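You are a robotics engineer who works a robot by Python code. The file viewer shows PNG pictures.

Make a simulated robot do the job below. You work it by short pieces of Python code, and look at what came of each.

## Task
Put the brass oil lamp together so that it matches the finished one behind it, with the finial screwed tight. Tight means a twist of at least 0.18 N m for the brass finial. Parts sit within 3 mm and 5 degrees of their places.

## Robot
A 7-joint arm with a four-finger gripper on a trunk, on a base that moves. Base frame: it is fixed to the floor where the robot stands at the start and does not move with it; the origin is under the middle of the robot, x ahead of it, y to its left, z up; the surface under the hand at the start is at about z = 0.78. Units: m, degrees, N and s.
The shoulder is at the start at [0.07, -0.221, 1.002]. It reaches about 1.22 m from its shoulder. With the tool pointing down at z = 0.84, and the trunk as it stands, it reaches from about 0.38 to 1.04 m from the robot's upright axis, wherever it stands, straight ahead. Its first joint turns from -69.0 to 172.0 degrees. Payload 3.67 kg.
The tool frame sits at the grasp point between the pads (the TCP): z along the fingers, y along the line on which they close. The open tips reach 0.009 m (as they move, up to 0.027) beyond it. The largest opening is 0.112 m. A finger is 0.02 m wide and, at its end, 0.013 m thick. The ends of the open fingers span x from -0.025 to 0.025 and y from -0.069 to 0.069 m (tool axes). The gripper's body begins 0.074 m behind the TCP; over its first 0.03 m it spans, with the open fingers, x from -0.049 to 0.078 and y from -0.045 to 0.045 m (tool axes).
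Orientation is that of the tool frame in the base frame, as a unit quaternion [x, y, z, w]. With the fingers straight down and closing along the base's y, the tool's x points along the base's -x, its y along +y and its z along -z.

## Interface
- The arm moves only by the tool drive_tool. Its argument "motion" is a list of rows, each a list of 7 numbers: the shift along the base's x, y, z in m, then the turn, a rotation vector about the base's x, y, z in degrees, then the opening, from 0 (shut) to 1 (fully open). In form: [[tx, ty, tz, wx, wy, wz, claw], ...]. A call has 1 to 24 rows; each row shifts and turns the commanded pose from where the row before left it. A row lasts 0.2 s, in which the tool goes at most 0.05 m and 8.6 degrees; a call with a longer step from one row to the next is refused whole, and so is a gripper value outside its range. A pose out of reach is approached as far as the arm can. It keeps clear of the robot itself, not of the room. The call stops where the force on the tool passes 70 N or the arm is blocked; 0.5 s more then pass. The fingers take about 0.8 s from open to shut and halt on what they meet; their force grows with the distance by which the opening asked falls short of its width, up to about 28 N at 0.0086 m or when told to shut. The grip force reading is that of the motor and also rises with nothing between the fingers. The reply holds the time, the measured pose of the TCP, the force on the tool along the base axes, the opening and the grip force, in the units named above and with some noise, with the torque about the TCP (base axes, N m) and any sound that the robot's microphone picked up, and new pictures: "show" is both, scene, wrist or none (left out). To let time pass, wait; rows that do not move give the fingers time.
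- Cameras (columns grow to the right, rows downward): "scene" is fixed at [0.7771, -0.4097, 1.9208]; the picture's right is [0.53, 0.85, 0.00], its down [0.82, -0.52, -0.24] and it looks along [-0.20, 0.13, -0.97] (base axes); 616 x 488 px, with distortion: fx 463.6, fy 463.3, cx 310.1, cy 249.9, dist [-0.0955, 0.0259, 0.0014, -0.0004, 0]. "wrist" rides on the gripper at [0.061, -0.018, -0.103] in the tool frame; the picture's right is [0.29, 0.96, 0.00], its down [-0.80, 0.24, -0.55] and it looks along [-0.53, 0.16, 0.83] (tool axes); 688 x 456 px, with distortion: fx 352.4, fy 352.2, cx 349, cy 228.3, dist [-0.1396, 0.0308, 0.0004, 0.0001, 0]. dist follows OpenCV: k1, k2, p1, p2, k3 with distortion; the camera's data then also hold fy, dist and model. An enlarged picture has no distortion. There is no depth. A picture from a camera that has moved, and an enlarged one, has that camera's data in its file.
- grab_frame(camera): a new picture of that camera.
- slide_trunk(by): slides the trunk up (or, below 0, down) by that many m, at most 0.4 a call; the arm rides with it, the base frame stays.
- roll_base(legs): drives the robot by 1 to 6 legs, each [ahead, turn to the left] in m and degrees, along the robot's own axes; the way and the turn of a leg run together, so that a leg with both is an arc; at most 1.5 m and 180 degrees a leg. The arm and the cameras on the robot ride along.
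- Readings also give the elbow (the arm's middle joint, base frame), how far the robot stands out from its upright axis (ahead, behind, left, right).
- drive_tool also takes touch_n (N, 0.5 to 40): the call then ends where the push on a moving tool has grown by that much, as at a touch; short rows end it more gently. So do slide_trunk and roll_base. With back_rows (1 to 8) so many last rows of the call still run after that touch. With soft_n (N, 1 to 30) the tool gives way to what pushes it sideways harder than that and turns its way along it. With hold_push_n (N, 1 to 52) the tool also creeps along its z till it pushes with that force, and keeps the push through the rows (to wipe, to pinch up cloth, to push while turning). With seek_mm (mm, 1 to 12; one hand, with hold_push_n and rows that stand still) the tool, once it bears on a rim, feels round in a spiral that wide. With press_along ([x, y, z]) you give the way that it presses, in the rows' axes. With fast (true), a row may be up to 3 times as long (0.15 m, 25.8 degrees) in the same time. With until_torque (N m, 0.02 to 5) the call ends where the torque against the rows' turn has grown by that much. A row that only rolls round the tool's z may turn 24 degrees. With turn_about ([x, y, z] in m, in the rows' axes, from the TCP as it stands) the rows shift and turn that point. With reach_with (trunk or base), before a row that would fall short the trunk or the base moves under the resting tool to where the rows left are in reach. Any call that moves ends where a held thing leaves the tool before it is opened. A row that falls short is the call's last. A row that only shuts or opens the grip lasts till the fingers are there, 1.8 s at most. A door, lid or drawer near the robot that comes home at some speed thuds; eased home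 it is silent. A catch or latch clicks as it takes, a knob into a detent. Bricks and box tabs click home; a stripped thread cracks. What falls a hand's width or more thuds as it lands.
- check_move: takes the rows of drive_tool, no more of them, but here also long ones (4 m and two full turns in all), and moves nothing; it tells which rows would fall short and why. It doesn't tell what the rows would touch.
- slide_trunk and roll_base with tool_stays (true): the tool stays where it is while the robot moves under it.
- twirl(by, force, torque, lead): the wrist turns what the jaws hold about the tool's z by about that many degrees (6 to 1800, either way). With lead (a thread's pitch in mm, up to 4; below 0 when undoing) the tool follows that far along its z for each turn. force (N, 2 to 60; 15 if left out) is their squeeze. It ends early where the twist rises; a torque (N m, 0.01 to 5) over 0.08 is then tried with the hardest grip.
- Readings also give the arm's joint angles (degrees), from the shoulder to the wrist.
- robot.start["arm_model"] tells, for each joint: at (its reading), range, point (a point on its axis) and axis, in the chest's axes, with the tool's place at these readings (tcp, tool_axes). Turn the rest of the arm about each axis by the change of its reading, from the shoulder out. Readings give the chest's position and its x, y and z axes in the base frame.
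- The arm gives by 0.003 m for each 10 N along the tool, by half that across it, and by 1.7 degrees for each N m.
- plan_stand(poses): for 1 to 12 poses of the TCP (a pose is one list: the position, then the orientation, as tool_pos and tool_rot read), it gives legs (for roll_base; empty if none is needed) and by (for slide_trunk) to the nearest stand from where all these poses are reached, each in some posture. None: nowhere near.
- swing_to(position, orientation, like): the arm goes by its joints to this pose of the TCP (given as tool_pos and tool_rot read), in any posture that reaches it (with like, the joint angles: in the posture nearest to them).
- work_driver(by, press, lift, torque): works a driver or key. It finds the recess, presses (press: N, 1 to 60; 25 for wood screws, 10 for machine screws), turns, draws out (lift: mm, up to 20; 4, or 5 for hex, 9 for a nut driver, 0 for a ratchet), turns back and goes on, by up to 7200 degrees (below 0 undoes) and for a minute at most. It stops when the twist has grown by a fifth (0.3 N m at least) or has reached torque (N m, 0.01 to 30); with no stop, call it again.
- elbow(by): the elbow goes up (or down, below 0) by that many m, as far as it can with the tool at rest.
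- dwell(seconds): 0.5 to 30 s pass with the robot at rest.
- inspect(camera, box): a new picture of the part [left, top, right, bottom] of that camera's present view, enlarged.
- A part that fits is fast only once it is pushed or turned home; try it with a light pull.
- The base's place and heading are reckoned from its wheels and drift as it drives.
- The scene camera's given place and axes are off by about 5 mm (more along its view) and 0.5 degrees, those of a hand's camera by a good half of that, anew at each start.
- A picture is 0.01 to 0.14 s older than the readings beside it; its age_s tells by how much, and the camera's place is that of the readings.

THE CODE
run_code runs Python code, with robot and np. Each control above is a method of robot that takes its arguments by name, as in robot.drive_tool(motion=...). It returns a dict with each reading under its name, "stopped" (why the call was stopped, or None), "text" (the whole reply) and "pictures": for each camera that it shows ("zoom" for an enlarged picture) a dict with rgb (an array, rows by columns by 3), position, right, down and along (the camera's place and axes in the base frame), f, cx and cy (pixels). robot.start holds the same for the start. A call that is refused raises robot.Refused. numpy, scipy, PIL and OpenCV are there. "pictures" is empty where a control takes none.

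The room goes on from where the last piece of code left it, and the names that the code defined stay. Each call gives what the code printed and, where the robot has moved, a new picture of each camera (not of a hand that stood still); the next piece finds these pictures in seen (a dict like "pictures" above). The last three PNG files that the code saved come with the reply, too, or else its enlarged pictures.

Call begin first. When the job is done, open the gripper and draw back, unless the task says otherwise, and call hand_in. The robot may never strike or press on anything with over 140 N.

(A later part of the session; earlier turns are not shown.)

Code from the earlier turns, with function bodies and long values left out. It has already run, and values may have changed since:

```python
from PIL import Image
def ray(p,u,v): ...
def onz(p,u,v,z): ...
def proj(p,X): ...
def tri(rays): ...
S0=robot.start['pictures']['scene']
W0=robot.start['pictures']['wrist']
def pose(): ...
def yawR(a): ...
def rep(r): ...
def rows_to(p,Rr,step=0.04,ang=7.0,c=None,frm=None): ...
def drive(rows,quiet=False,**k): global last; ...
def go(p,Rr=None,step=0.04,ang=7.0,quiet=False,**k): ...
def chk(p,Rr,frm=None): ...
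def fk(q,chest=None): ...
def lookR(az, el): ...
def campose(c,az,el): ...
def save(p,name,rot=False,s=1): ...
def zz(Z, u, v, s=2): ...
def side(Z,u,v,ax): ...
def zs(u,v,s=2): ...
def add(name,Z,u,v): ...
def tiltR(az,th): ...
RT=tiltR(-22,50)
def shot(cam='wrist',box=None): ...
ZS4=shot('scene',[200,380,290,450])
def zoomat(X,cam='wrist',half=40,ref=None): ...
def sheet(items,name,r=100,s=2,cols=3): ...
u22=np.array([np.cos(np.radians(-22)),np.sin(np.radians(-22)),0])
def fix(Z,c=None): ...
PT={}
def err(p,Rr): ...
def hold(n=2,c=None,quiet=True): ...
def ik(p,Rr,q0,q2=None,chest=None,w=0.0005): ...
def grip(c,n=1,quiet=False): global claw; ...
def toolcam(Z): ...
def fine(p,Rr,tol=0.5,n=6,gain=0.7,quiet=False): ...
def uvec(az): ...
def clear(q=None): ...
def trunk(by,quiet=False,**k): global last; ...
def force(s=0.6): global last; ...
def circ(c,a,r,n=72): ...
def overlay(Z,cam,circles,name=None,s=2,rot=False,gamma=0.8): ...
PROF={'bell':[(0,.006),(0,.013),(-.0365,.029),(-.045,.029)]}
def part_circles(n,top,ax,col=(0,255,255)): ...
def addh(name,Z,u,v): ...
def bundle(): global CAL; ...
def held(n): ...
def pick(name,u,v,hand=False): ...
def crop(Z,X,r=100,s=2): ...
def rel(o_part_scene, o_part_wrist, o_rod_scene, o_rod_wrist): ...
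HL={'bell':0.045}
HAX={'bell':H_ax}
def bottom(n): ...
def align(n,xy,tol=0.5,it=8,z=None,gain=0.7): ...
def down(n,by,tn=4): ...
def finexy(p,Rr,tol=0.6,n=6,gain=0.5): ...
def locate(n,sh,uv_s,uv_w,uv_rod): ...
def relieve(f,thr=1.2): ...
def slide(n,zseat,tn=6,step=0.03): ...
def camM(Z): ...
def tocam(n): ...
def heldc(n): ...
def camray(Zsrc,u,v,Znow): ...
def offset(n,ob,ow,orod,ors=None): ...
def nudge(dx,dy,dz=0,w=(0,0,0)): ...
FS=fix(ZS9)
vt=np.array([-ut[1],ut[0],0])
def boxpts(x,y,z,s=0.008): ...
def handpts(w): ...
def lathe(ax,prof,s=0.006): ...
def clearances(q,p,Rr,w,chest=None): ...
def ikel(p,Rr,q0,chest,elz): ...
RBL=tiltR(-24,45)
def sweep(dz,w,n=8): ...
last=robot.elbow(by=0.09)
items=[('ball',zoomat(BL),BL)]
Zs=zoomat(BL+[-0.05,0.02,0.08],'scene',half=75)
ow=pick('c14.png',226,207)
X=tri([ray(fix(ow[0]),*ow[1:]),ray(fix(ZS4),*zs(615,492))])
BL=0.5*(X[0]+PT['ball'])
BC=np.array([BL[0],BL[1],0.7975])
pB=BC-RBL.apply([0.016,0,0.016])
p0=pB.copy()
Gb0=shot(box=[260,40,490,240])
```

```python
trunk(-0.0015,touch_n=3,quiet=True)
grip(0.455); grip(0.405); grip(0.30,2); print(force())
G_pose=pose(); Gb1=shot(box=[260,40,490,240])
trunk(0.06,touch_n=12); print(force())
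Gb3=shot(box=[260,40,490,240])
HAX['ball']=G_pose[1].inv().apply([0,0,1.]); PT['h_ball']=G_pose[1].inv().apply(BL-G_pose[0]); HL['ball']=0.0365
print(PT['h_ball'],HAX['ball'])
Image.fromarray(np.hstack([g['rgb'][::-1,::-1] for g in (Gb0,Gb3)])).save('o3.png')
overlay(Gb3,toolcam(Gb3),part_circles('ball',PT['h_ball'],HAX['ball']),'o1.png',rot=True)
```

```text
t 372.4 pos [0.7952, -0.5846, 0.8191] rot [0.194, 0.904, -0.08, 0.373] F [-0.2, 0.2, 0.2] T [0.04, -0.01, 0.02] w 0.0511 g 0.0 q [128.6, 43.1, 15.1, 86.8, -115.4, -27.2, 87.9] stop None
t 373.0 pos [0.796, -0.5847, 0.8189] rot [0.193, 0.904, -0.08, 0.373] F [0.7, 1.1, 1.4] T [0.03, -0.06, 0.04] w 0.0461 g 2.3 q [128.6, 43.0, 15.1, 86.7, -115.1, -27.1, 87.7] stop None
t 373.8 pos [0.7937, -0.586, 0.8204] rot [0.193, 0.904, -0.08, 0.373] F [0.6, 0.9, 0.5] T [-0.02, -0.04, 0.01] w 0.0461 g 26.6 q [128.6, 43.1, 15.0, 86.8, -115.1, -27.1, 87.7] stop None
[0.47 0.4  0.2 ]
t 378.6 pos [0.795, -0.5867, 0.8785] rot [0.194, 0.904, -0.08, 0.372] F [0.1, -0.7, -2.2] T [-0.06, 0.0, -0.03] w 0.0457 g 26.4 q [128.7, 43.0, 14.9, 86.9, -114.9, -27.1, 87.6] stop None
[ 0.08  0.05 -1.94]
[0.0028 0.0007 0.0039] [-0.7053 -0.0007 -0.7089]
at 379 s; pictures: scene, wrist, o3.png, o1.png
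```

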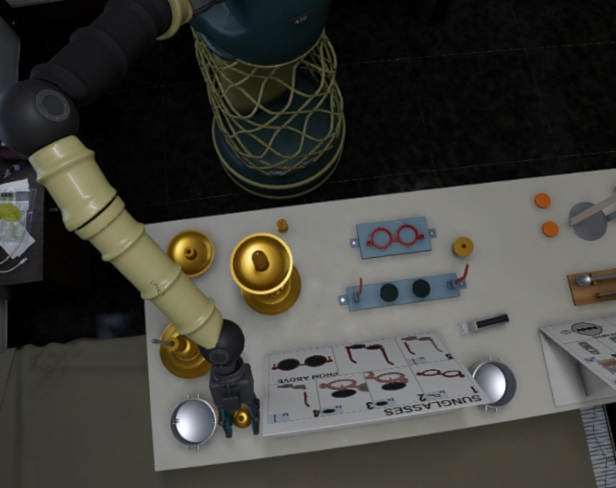

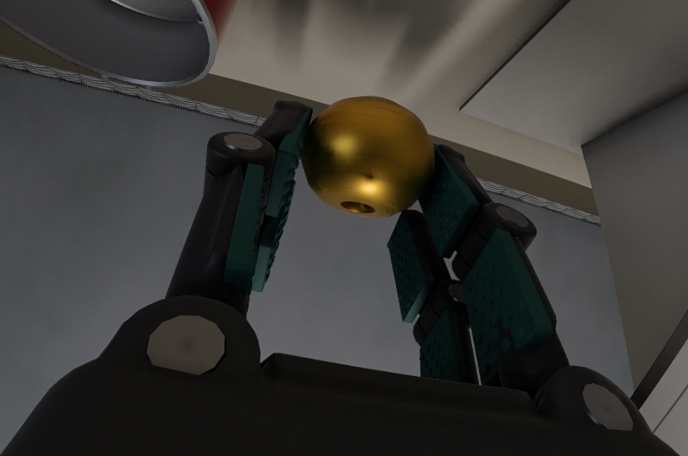

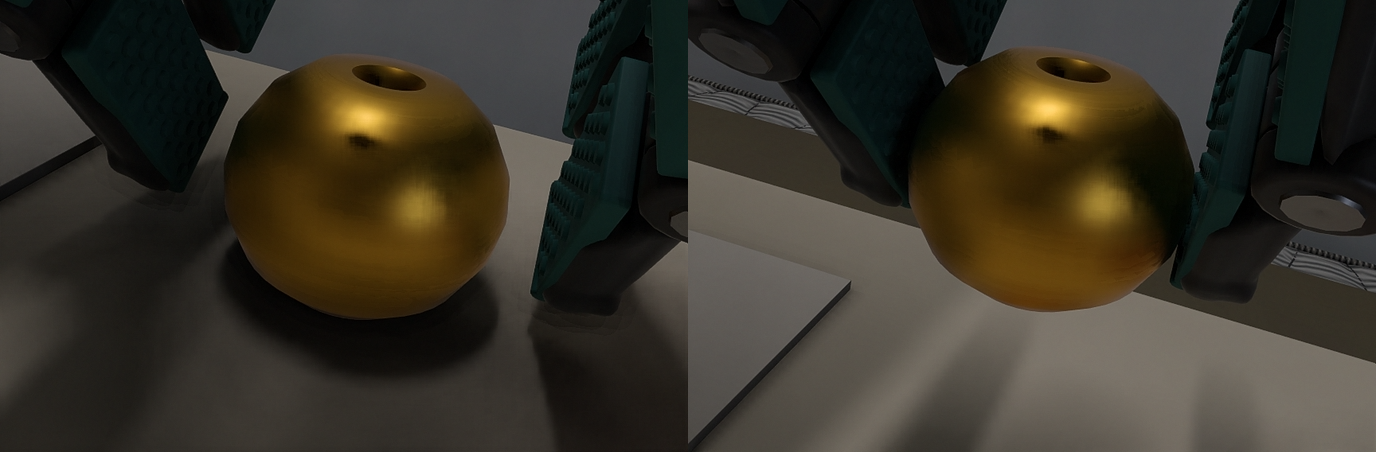

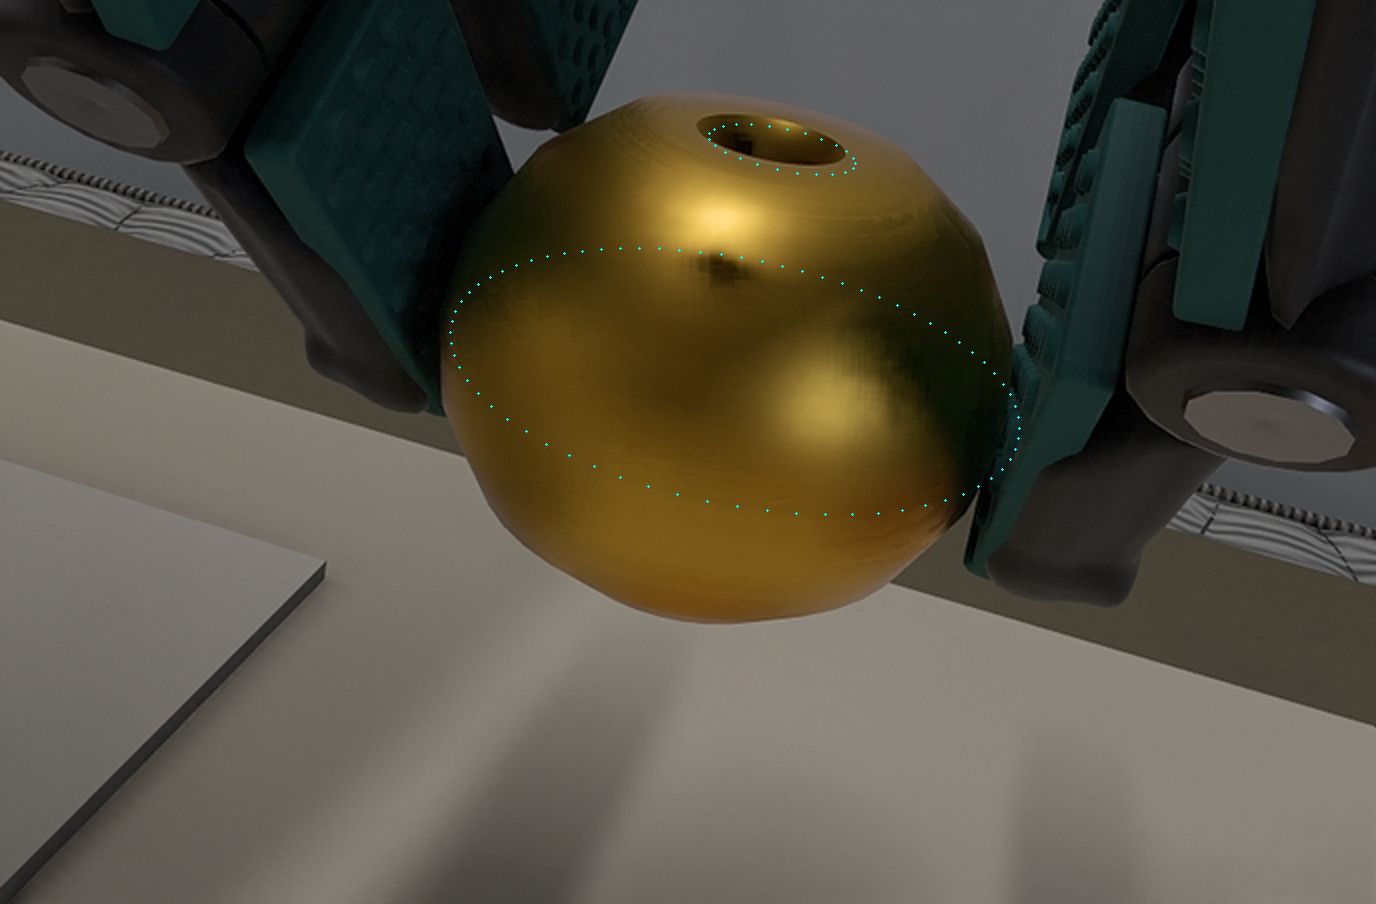

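```python
nudge(*(-0.008*vt[:2]))
trunk(1.15-pose()[0][2],touch_n=8)
print(force(),last['chest position'])
if not last['stopped']:
    go([0.589,-0.626,1.155],RBL,step=0.025); 
    go([0.589,-0.626,1.125],RBL,step=0.015); force(); print(clear(),last['elbow'],last['chest position'])
    items=[('ball',zoomat(held('ball'),'scene'),held('ball')),('ball',zoomat(held('ball')),held('ball')),('rod',zoomat(PT['rod']),PT['rod'])]
    sheet(items,'c15.png',r=110)
    sweep(0.975-1.125,0.046,4)
```

```text
t 397.4 pos [0.7923, -0.5936, 1.1491] rot [0.194, 0.904, -0.08, 0.373] F [-0.1, -0.5, -1.8] T [0.02, 0.0, -0.03] w 0.0457 g 26.0 q [128.6, 43.7, 14.9, 86.8, -115.5, -26.9, 87.5] stop None
[ 0.2  -0.07 -2.24] [-0.1303, 0.0003, 1.3759]
t 400.2 pos [0.5911, -0.624, 1.1567] rot [0.193, 0.904, -0.079, 0.374] F [-0.1, -0.1, -2.7] T [0.04, 0.02, 0.02] w 0.0457 g 26.0 q [157.1, 63.5, -2.9, 112.9, -133.4, -37.8, 89.4] stop None
t 401.2 pos [0.5833, -0.6289, 1.123] rot [0.189, 0.903, -0.08, 0.377] F [0.0, 0.4, -1.9] T [-0.01, -0.01, 0.01] w 0.0457 g 26.1 q [154.5, 66.8, -1.8, 112.8, -138.5, -38.3, 90.8] stop None
[0.28, 0.271] [0.0619, -0.6995, 1.5424] [-0.1305, 0.0003, 1.3758]
1.123 {'card': (0.228, 0.365), 'pot': (0.283, 0.429), 'lamp': (0.032, 0.173), 'model': (0.162, 0.212)}
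1.073 {'card': (0.21, 0.343), 'pot': (0.238, 0.385), 'lamp': (0.014, 0.133), 'model': (0.138, 0.18)}
1.023 {'card': (0.194, 0.322), 'pot': (0.194, 0.344), 'lamp': (0.014, 0.099), 'model': (0.123, 0.149)}
0.973 {'card': (0.179, 0.301), 'pot': (0.155, 0.304), 'lamp': (0.004, 0.078), 'model': (0.116, 0.127)}
at 402 s; pictures: scene, wrist, c15.png
```

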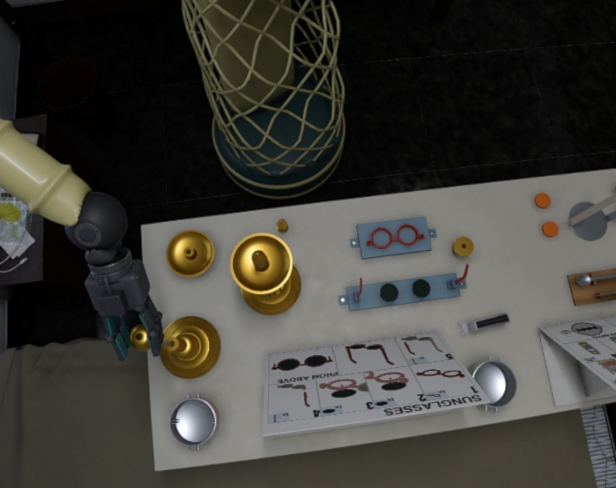

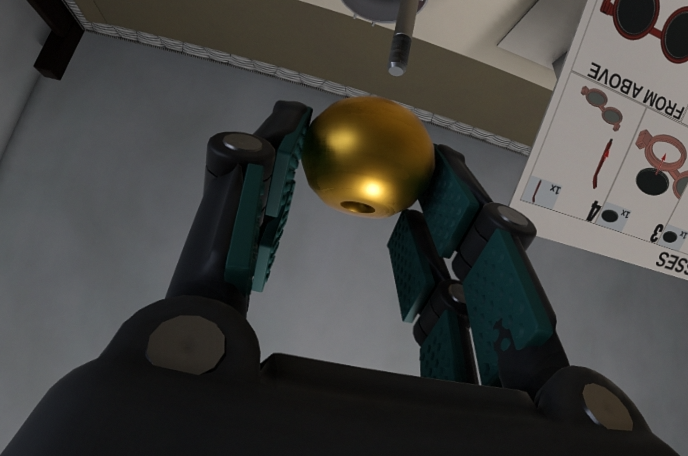

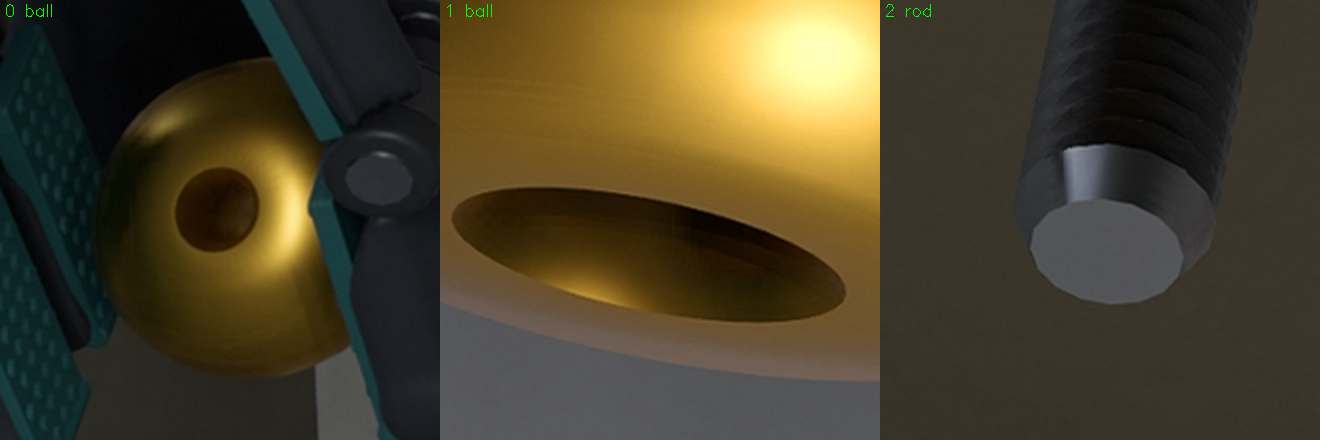

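```python
ob=pick('c15.png',217,209.5,True); ow=pick('c15.png',649.5,254.5,True); orod=pick('c15.png',1107,251)
d=offset('ball',ob,ow,orod); OW=ow
nudge(d[0],d[1]); trunk(d[2]+0.018,quiet=True); force()
items=[('ball',zoomat(held('ball'),'scene'),held('ball')),('rod',zoomat(PT['rod']),PT['rod'])]
sheet(items,'c16.png',r=110,cols=2)
```

```text
top (array([ 0.5834, -0.6281,  1.1194]), [0.0002, 0.0002]) rod (array([ 0.5895, -0.6255,  1.059 ]), [0.0, 0.0]) ax [-0.0048  0.0041  1.    ] rod-bottom mm [  5.9561   2.7587 -23.8499] rod-top mm [  6.1312   2.6083 -60.3491]
at 404 s; pictures: scene, wrist, c16.png
```

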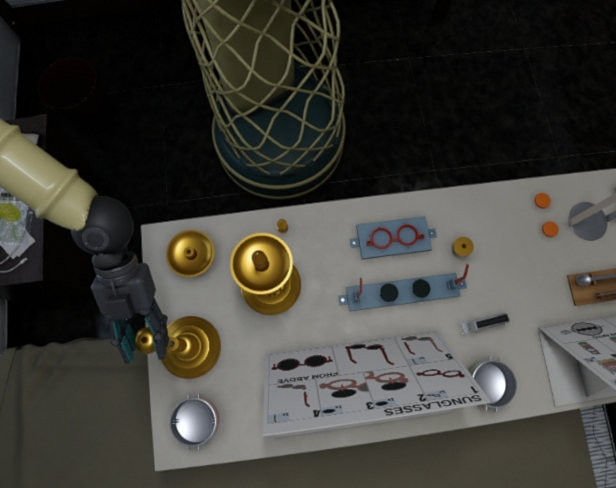

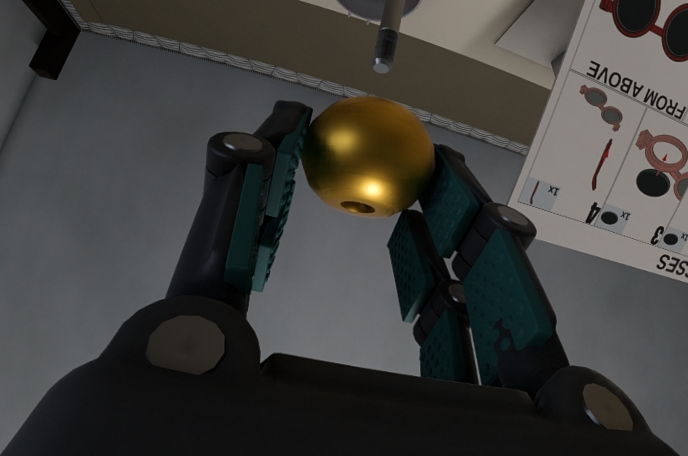

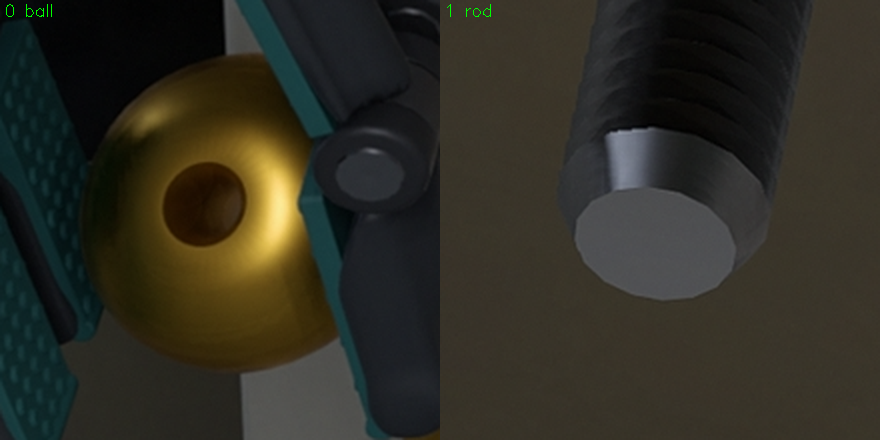

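```python
ob=pick('c16.png',204.5,204.5,True); orod=pick('c16.png',655.5,243.5)
d=offset('ball',ob,OW,orod)
nudge(d[0],d[1])
F0=force(1.0); print(F0)
ok=True
for by in (0.022,0.015,0.015):
    st,f=down('ball',by,4); f=relieve(f)
    if np.linalg.norm(f)>2.5: ok=False; break
if ok: slide('ball',0.9385)
```

```text
top (array([ 0.5914, -0.6241,  1.1137]), [0.0003, 0.0003]) rod (array([ 0.5894, -0.6258,  1.0587]), [0.0002, 0.0002]) ax [-0.0057  0.0035  1.    ] rod-bottom mm [ -2.1707  -1.5031 -18.5234] rod-top mm [ -1.9625  -1.6324 -55.0226]
[-0.13 -0.03 -2.26]
bottom [ 0.5919 -0.626   1.0549] dF [-0.17 -0.26 -0.04] T [0.05, 0.04, 0.0] w 0.0457  []
bottom [ 0.5904 -0.6271  1.04  ] dF [0.08 0.   0.06] T [-0.01, 0.0, 0.01] w 0.0457  []
bottom [ 0.5913 -0.6261  1.0235] dF [ 0.19 -0.45 -0.24] T [-0.01, -0.02, 0.0] w 0.0457  []
bottom [ 0.5916 -0.6268  0.9945] dF [0.27 0.15 0.17] T [0.03, -0.01, -0.01] w 0.0457  []
bottom [ 0.5917 -0.6255  0.9646] dF [ 0.3  -0.13  0.34] T [0.01, -0.04, 0.02] w 0.0457  []
bottom [ 0.5923 -0.6258  0.9457] dF [0.44 0.1  0.07] T [0.01, 0.0, -0.03] w 0.0457  []
bottom [ 0.5911 -0.6265  0.9385] dF [1.28 0.23 1.63] T [0.03, -0.04, 0.01] w 0.0457 STOP []
at 423 s; pictures: scene, wrist
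```

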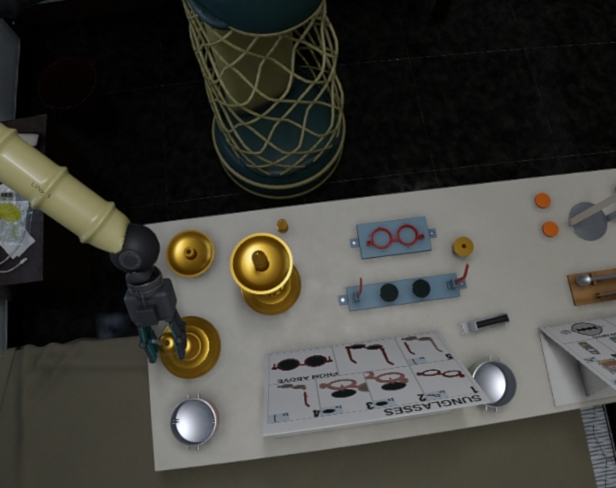

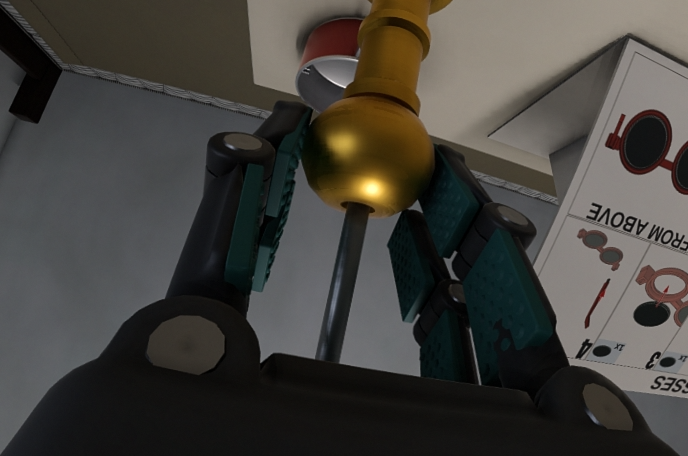

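```python
grip(0.425); grip(0.62)
trunk(0.02,touch_n=6,quiet=True)
p,_=pose(); go(p-0.07*u22+[0,0,0.02],RBL,step=0.02); force()
Zr=shot(); save(Zr,'zr.png',True,2)
trunk(0.10,quiet=True)
go([0.52,-0.59,1.21],RT,quiet=True)
go([0.60,-0.15,1.21],RT); print(clear())
CU=PT['cup'].copy()
print('temple',tri([ray(fix(W0),402,249),ray(fix(S0),467,265)]),tri([ray(fix(W0),379,205),ray(fix(S0),456,283)]))
go([CU[0]-0.04,CU[1]+0.015,1.10],RT); print(clear())
go([CU[0]-0.04,CU[1]+0.015,1.02],RT); trunk(-0.10); force(); print(clear(),last['elbow'],last['chest position'])
items=[('cup',zoomat(CU),CU),('cup',zoomat(CU,'scene'),CU),('rod',zoomat(PT['rod'],'scene'),PT['rod'])]
sheet(items,'c17.png',r=110)
```

```text
t 423.5 pos [0.5899, -0.627, 0.9802] rot [0.19, 0.903, -0.079, 0.376] F [0.1, -0.3, 0.3] T [0.01, -0.01, -0.02] w 0.0472 g 0.1 q [152.9, 65.8, -0.8, 112.2, -138.6, -37.7, 92.0] stop None
t 424.1 pos [0.5898, -0.6263, 0.9795] rot [0.19, 0.903, -0.079, 0.376] F [0.1, -0.9, 0.1] T [0.0, -0.03, 0.0] w 0.0691 g 0.0 q [152.7, 65.8, -0.7, 112.3, -138.6, -37.8, 92.1] stop None
t 427.1 pos [0.5249, -0.5986, 1.0198] rot [0.19, 0.903, -0.079, 0.377] F [0.0, 0.2, -0.9] T [-0.01, 0.01, 0.02] w 0.0691 g 0.0 q [168.1, 65.6, -14.4, 122.4, -141.6, -41.1, 95.3] stop None
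t 434.8 pos [0.6022, -0.1531, 1.2082] rot [0.171, 0.89, -0.083, 0.414] F [0.3, 0.3, -0.4] T [0.01, -0.04, -0.01] w 0.0691 g 0.1 q [143.0, 12.2, 25.8, 125.6, -120.5, -52.9, 136.6] stop None
[0.391, 0.625]
temple (array([0.7721, 0.0071, 0.9246]), [0.0, 0.0]) (array([0.7935, 0.0021, 0.8014]), [0.0058, 0.0058])
t 437.6 pos [0.6884, 0.0866, 1.0988] rot [0.175, 0.889, -0.08, 0.416] F [0.7, -0.1, -0.2] T [0.02, 0.0, 0.01] w 0.0691 g 0.1 q [123.9, -9.0, 35.4, 98.7, -108.5, -57.6, 135.1] stop None
[0.503, 0.747]
t 439.2 pos [0.6896, 0.0876, 1.0212] rot [0.171, 0.889, -0.08, 0.416] F [-0.8, 0.2, 0.0] T [-0.04, -0.02, -0.01] w 0.0691 g 0.0 q [117.4, -11.6, 32.3, 95.9, -113.2, -57.2, 140.2] stop None
t 440.9 pos [0.6867, 0.0905, 0.9218] rot [0.171, 0.889, -0.08, 0.416] F [-0.1, 0.2, -0.1] T [-0.02, 0.0, 0.03] w 0.0691 g 0.2 q [117.2, -11.5, 32.4, 95.9, -113.5, -57.4, 140.3] stop None
[0.419, 0.673] [0.4028, -0.0959, 1.4541] [-0.1309, 0.0005, 1.2519]
at 442 s; pictures: scene, wrist, zr.png, c17.png
```

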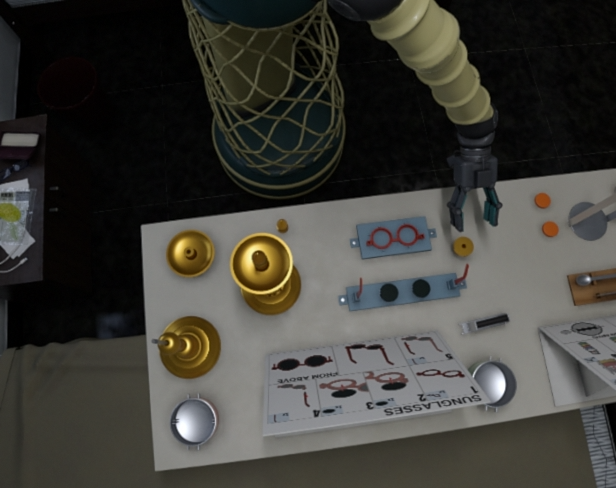

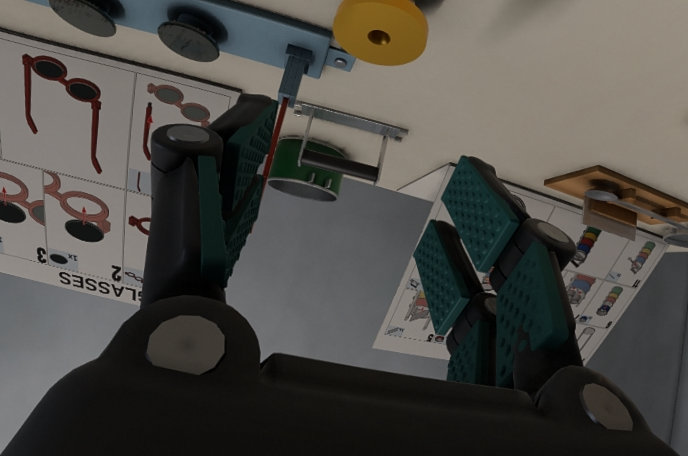

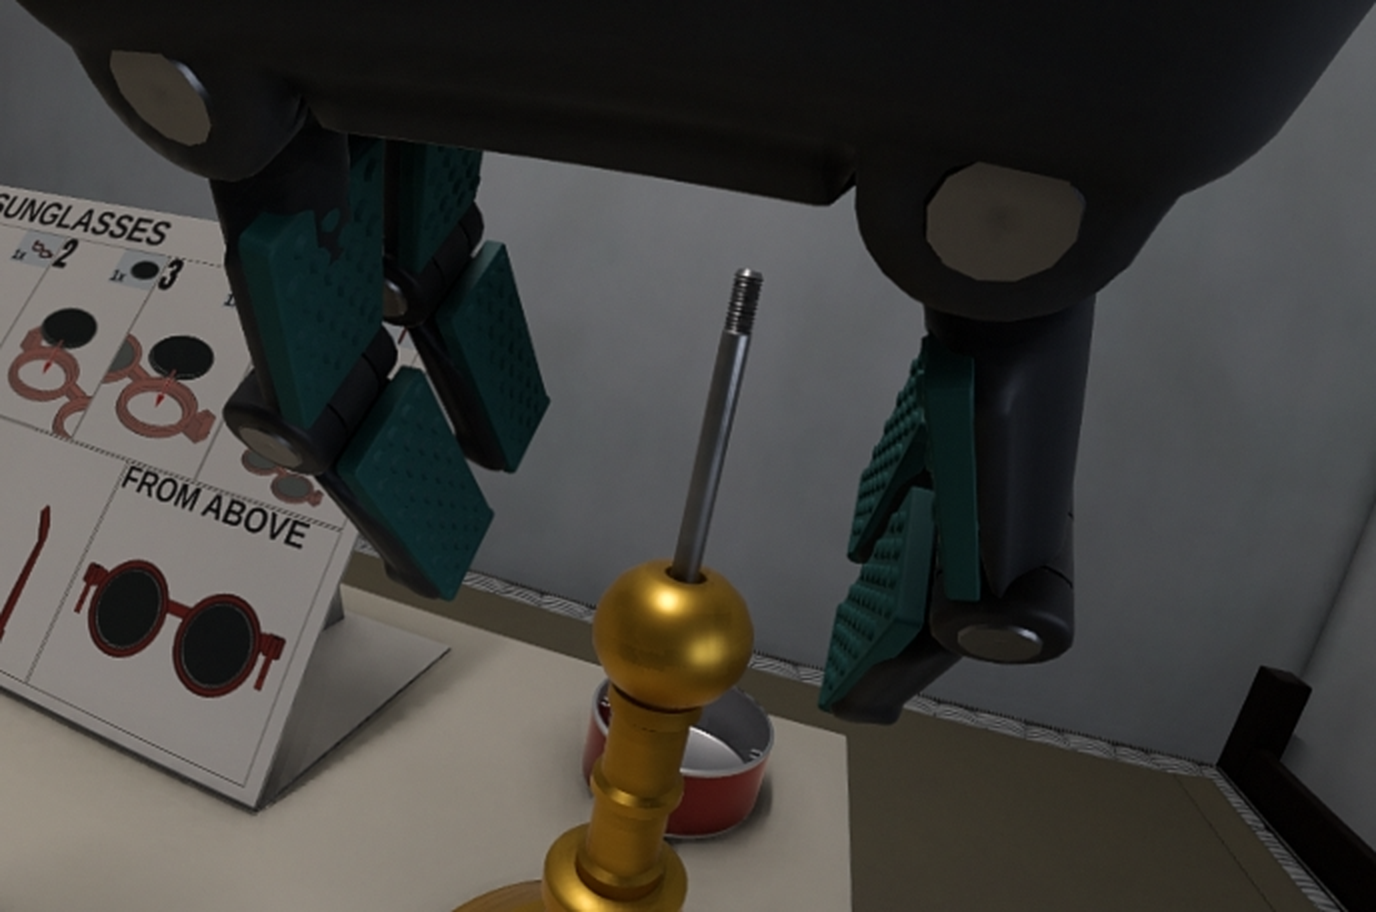

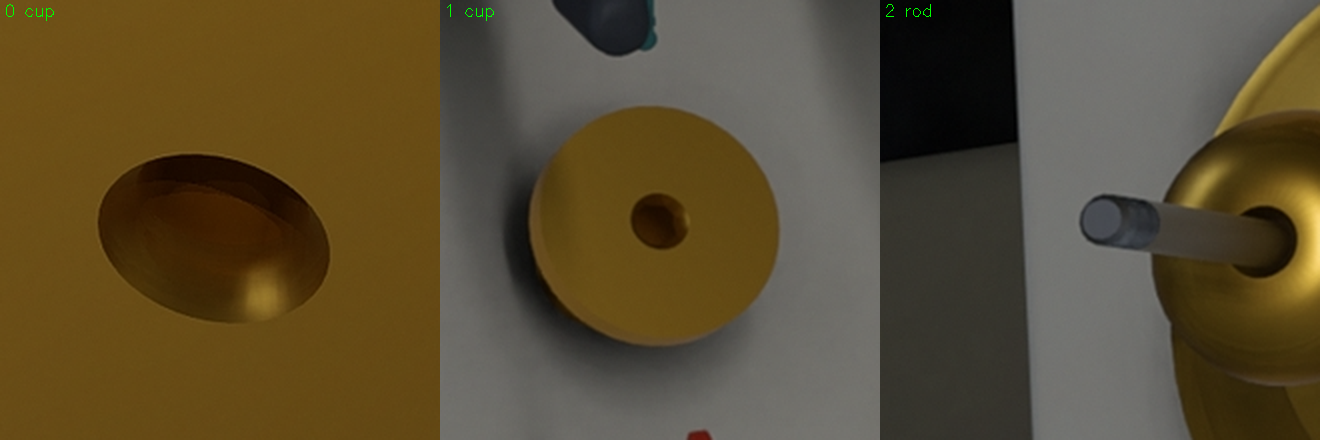

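```python
ow=pick('c17.png',214,238.5); os_=pick('c17.png',660,221)
X=tri([ray(fix(ow[0]),*ow[1:]),ray(fix(os_[0]),*os_[1:])]); print(X)
CU=0.5*(X[0]+PT['cup'])
grip(0.57)
tg=np.array([CU[0],CU[1],0.885])-0.002*u22
go(tg,RT,step=0.02); force(); print(err(tg,RT))
e,w=err(tg,RT); nudge(e[0]/1000*0.7,e[1]/1000*0.7); force(); print(err(tg,RT))
trunk(0.8355-pose()[0][2],touch_n=3); print(force(),err(tg,RT))
Gu0=shot(box=[260,20,490,220])
PROF['cup']=[(0,.006),(0,.025),(-.007,.025),(-.0385,.014)]
overlay(Gu0,fix(Gu0),part_circles('cup',CU,np.array([0,0,1.])),'o2.png',rot=True)
```

```text
(array([0.7295, 0.0729, 0.8189]), [0.0001, 0.0001])
t 442.1 pos [0.6869, 0.09, 0.9216] rot [0.171, 0.889, -0.08, 0.416] F [1.4, 0.4, -0.2] T [0.0, -0.02, 0.01] w 0.0641 g 0.1 q [117.1, -11.5, 32.4, 95.9, -113.5, -57.4, 140.3] stop None
t 443.2 pos [0.7286, 0.0766, 0.8845] rot [0.171, 0.889, -0.081, 0.416] F [-0.7, -0.9, -0.2] T [-0.01, -0.02, -0.03] w 0.0641 g 0.0 q [112.6, -11.4, 29.4, 89.6, -114.7, -54.6, 138.3] stop None
(array([-0.8697, -3.1683,  0.1   ]), array([ 0.2118,  0.1125, -0.0279]))
(array([ 0.4303,  1.3317, -1.2   ]), array([ 0.061 , -0.1191, -0.0768]))
t 448.5 pos [0.7274, 0.0724, 0.8354] rot [0.172, 0.89, -0.082, 0.414] F [-0.4, 1.3, 0.0] T [0.02, 0.01, 0.0] w 0.0641 g 0.0 q [112.5, -10.9, 29.7, 89.9, -115.1, -55.0, 138.3] stop None
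[0.01 0.31 0.22] (array([ 0.1303,  1.3317, 49.7   ]), array([ 0.0808, -0.0172, -0.086 ]))
at 449 s; pictures: scene, wrist, o2.png
```

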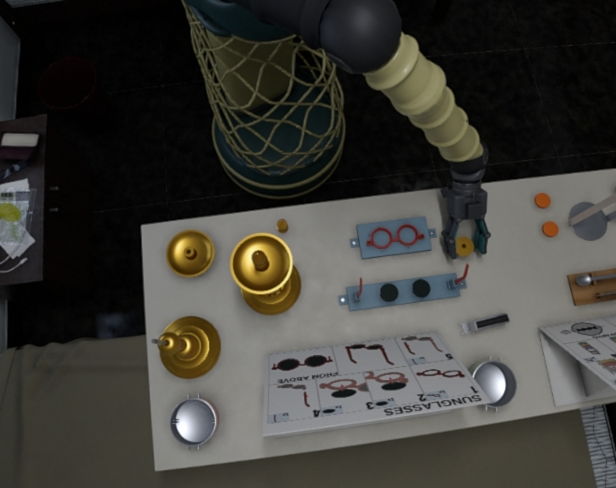

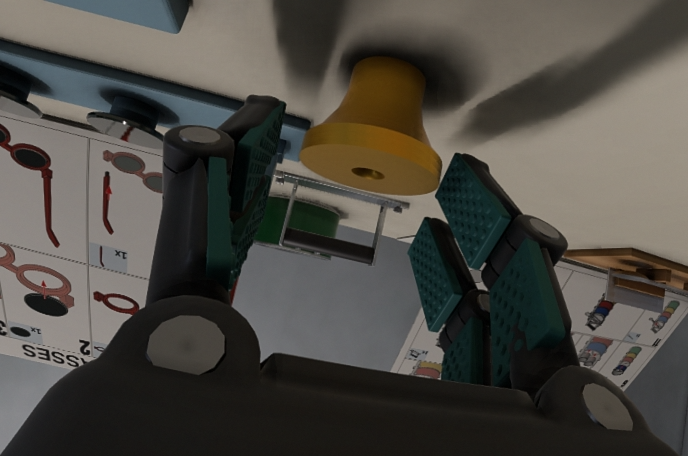

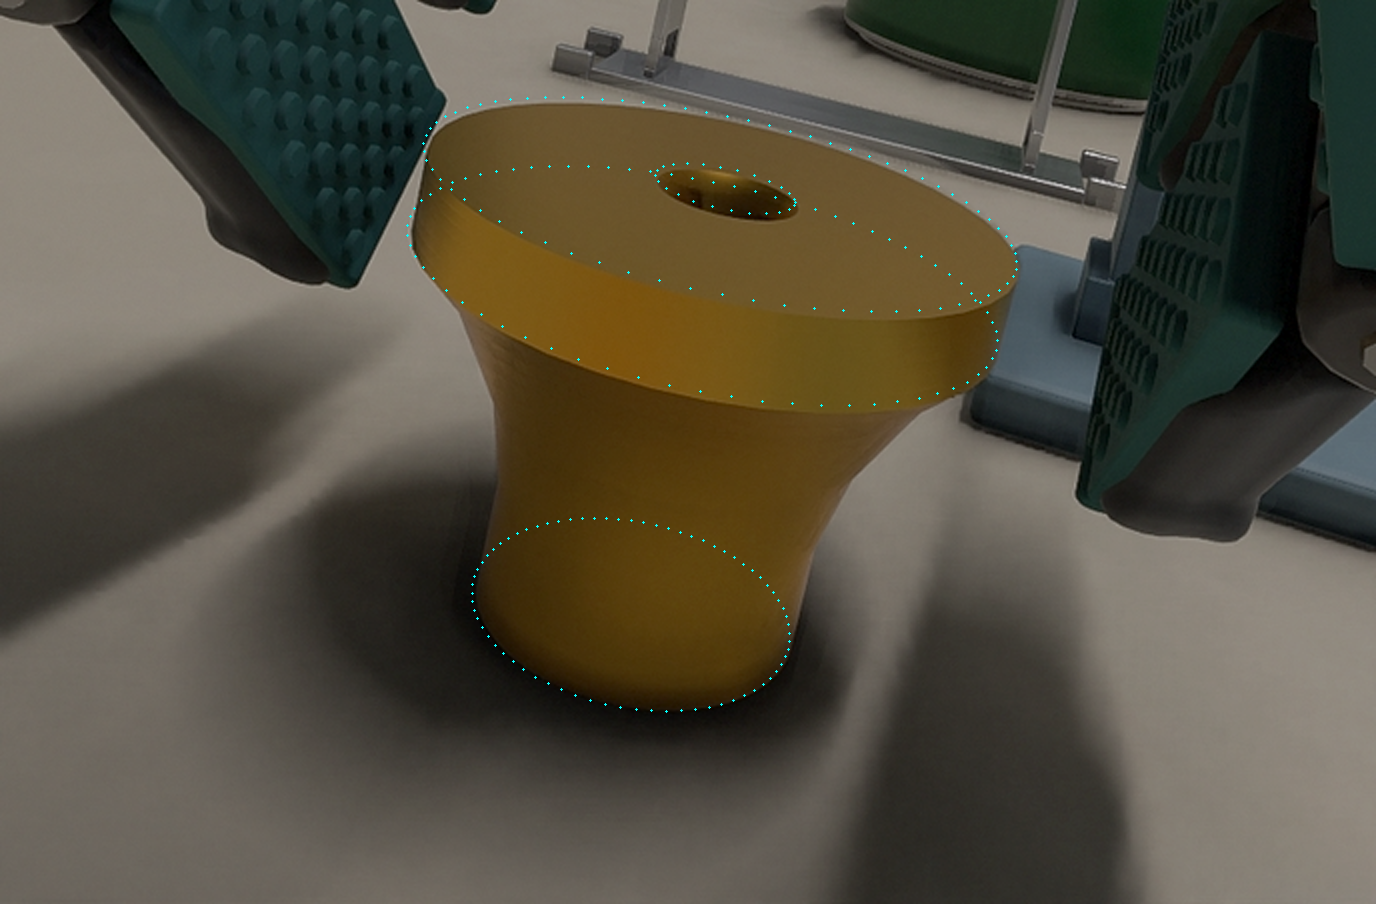

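```python
nudge(0.0002,0.0007); force(); print(err(tg,RT))
grip(0.485); grip(0.435); grip(0.32,2); print(force())
G_pose=pose(); Gu1=shot(box=[260,20,490,220])
trunk(0.05); print(force())
Gu2=shot(box=[260,20,490,220])
HAX['cup']=G_pose[1].inv().apply([0,0,1.]); PT['h_cup']=G_pose[1].inv().apply(CU-G_pose[0]); PT['h_cup'][1]=0; HL['cup']=0.0385
print(PT['h_cup'],HAX['cup'])
overlay(Gu2,toolcam(Gu2),part_circles('cup',PT['h_cup'],HAX['cup']),'o1.png',rot=True)
```

```text
(array([-0.0697,  1.4317, 50.    ]), array([ 0.0808, -0.0172, -0.086 ]))
t 450.7 pos [0.7286, 0.0721, 0.834] rot [0.172, 0.89, -0.081, 0.415] F [-0.4, 0.6, 0.2] T [-0.02, -0.01, -0.01] w 0.054 g 0.1 q [112.4, -10.9, 29.7, 89.9, -115.1, -54.9, 138.2] stop None
t 451.3 pos [0.7287, 0.0721, 0.8339] rot [0.172, 0.89, -0.081, 0.415] F [0.7, 0.2, 0.1] T [-0.01, -0.02, 0.0] w 0.0494 g 0.8 q [112.4, -10.9, 29.6, 89.8, -115.1, -54.9, 138.2] stop None
t 452.3 pos [0.7286, 0.0724, 0.834] rot [0.172, 0.89, -0.081, 0.415] F [0.9, 0.1, -0.7] T [-0.01, -0.03, 0.01] w 0.0494 g 26.5 q [112.4, -10.9, 29.7, 89.8, -115.0, -54.9, 138.2] stop None
[ 0.55 -0.3   0.3 ]
t 454.1 pos [0.7282, 0.0735, 0.8838] rot [0.172, 0.891, -0.081, 0.413] F [-0.8, -0.6, -2.2] T [0.02, 0.02, 0.01] w 0.0494 g 25.7 q [112.8, -10.9, 29.8, 90.1, -114.7, -54.8, 138.0] stop None
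[-0.17 -0.21 -1.68]
[0.0116 0.     0.0104] [-0.766   0.0004 -0.6429]
at 455 s; pictures: scene, wrist, o1.png
```

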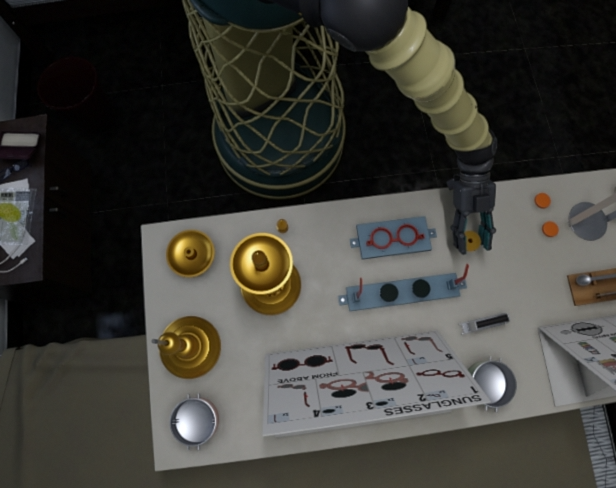

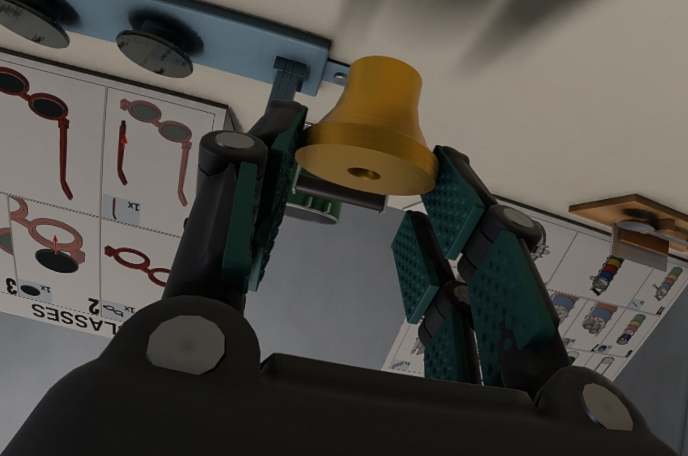

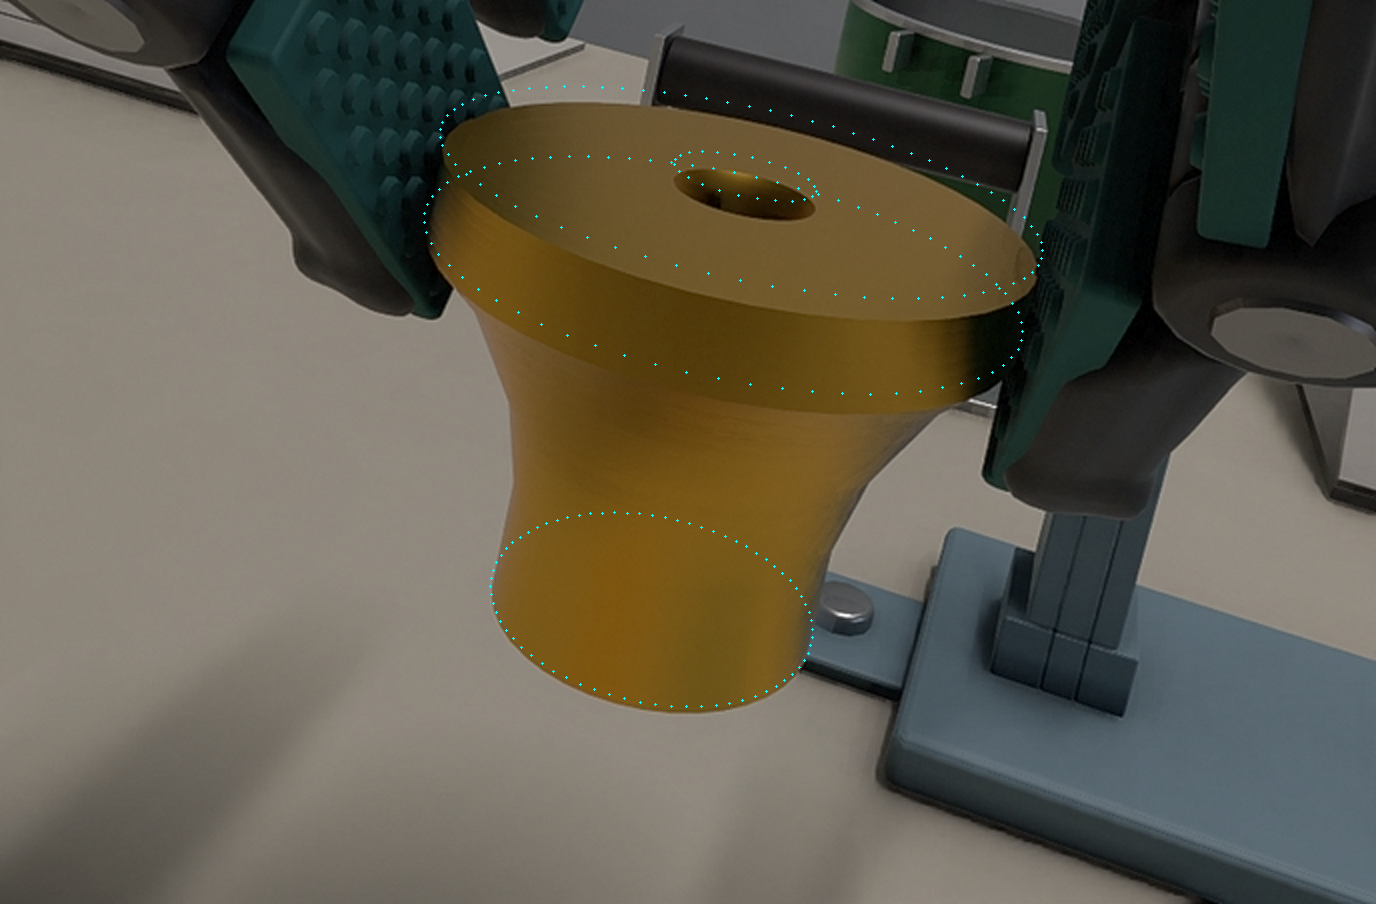

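```python
p,_=pose()
go([p[0]-0.03,p[1]+0.012,1.0],RT,step=0.02)
go([0.66,0.07,1.225],RT,step=0.03); print(clear())
go([0.60,-0.30,1.225],RT,step=0.03); print(clear())
go([0.588,-0.625,1.22],RT,step=0.03); print(clear())
go([0.588,-0.625,1.14],RT,step=0.02); force(); print(clear(),last['elbow'],last['chest position'])
items=[('cup',zoomat(held('cup'),'scene'),held('cup')),('cup',zoomat(held('cup')),held('cup')),('rod',zoomat(PT['rod']),PT['rod'])]
sheet(items,'c18.png',r=120)
```

```text
t 456.6 pos [0.6993, 0.0838, 0.9982] rot [0.172, 0.891, -0.081, 0.413] F [-0.4, -0.2, -1.5] T [0.0, 0.0, 0.03] w 0.0494 g 26.2 q [123.9, -9.1, 34.6, 97.5, -107.8, -56.2, 133.8] stop None
t 459.4 pos [0.6532, 0.0716, 1.2255] rot [0.174, 0.889, -0.08, 0.417] F [-0.4, -0.5, -1.7] T [0.0, -0.03, 0.0] w 0.0494 g 26.1 q [142.4, -0.3, 43.6, 104.4, -93.3, -60.2, 117.8] stop None
[0.549, 0.745]
t 463.1 pos [0.6087, -0.2996, 1.2273] rot [0.175, 0.89, -0.082, 0.414] F [0.4, 0.9, -1.8] T [0.01, -0.01, 0.05] w 0.0494 g 26.4 q [156.9, 31.5, 19.6, 125.0, -114.5, -49.4, 110.3] stop None
[0.313, 0.515]
t 467.0 pos [0.5865, -0.6248, 1.2204] rot [0.17, 0.89, -0.08, 0.415] F [-0.2, -0.7, -3.4] T [-0.03, 0.01, -0.01] w 0.0494 g 25.8 q [169.6, 34.3, -20.0, 114.1, -126.2, -15.1, 101.3] stop None
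[0.34, 0.35]
t 468.6 pos [0.5856, -0.6256, 1.1381] rot [0.17, 0.89, -0.08, 0.415] F [0.4, 0.5, -2.6] T [0.0, 0.01, 0.0] w 0.0494 g 26.6 q [166.7, 46.7, -15.5, 115.4, -137.2, -25.0, 103.5] stop None
[0.287, 0.28] [0.0536, -0.6065, 1.5811] [-0.132, -0.0017, 1.2507]
at 469 s; pictures: scene, wrist, c18.png
```

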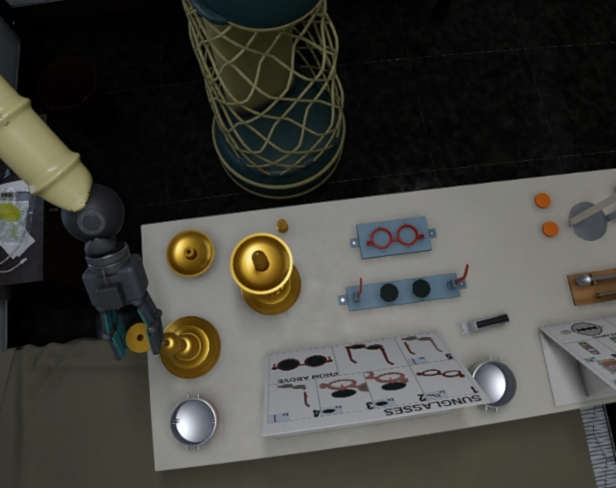

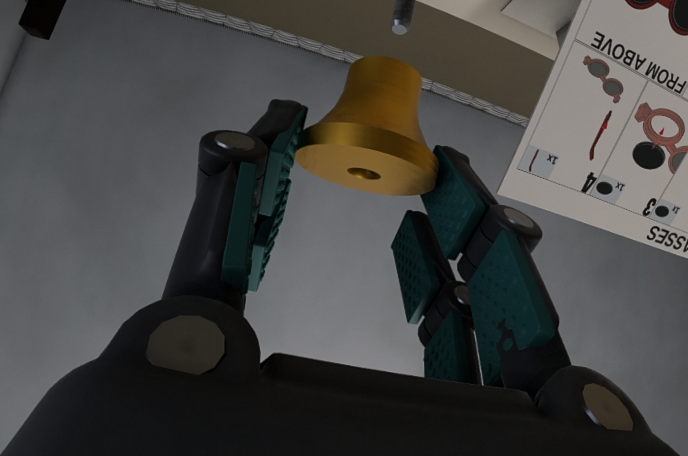

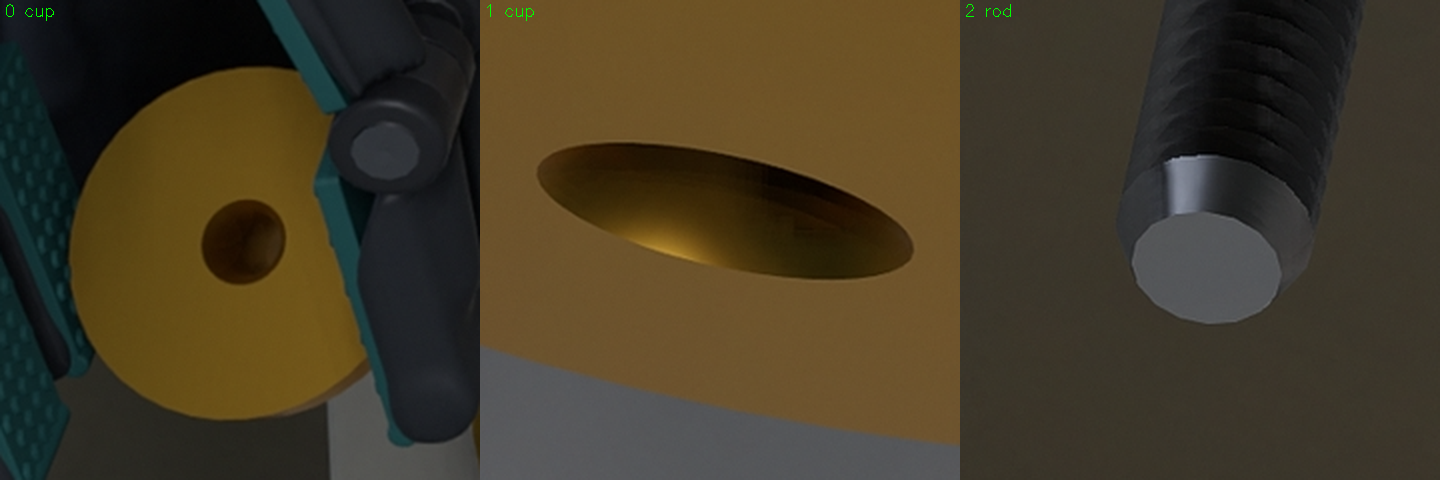

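```python
ob=pick('c18.png',244,242,True); ow=pick('c18.png',725.5,211,True); orod=pick('c18.png',1207,268)
d=offset('cup',ob,ow,orod); OW=ow
nudge(0.8*d[0],0.8*d[1]); trunk(d[2]+0.016,quiet=True); force()
items=[('cup',zoomat(held('cup'),'scene'),held('cup')),('rod',zoomat(PT['rod']),PT['rod'])]
sheet(items,'c19.png',r=110,cols=2)
```

```text
top (array([ 0.5863, -0.6261,  1.1215]), [0.0001, 0.0001]) rod (array([ 0.5895, -0.6255,  1.0589]), [0.0, 0.0]) ax [0.0003 0.0017 1.    ] rod-bottom mm [  3.1947   0.7144 -24.0674] rod-top mm [  3.1825   0.6505 -62.5673]
at 472 s; pictures: scene, wrist, c19.png
```

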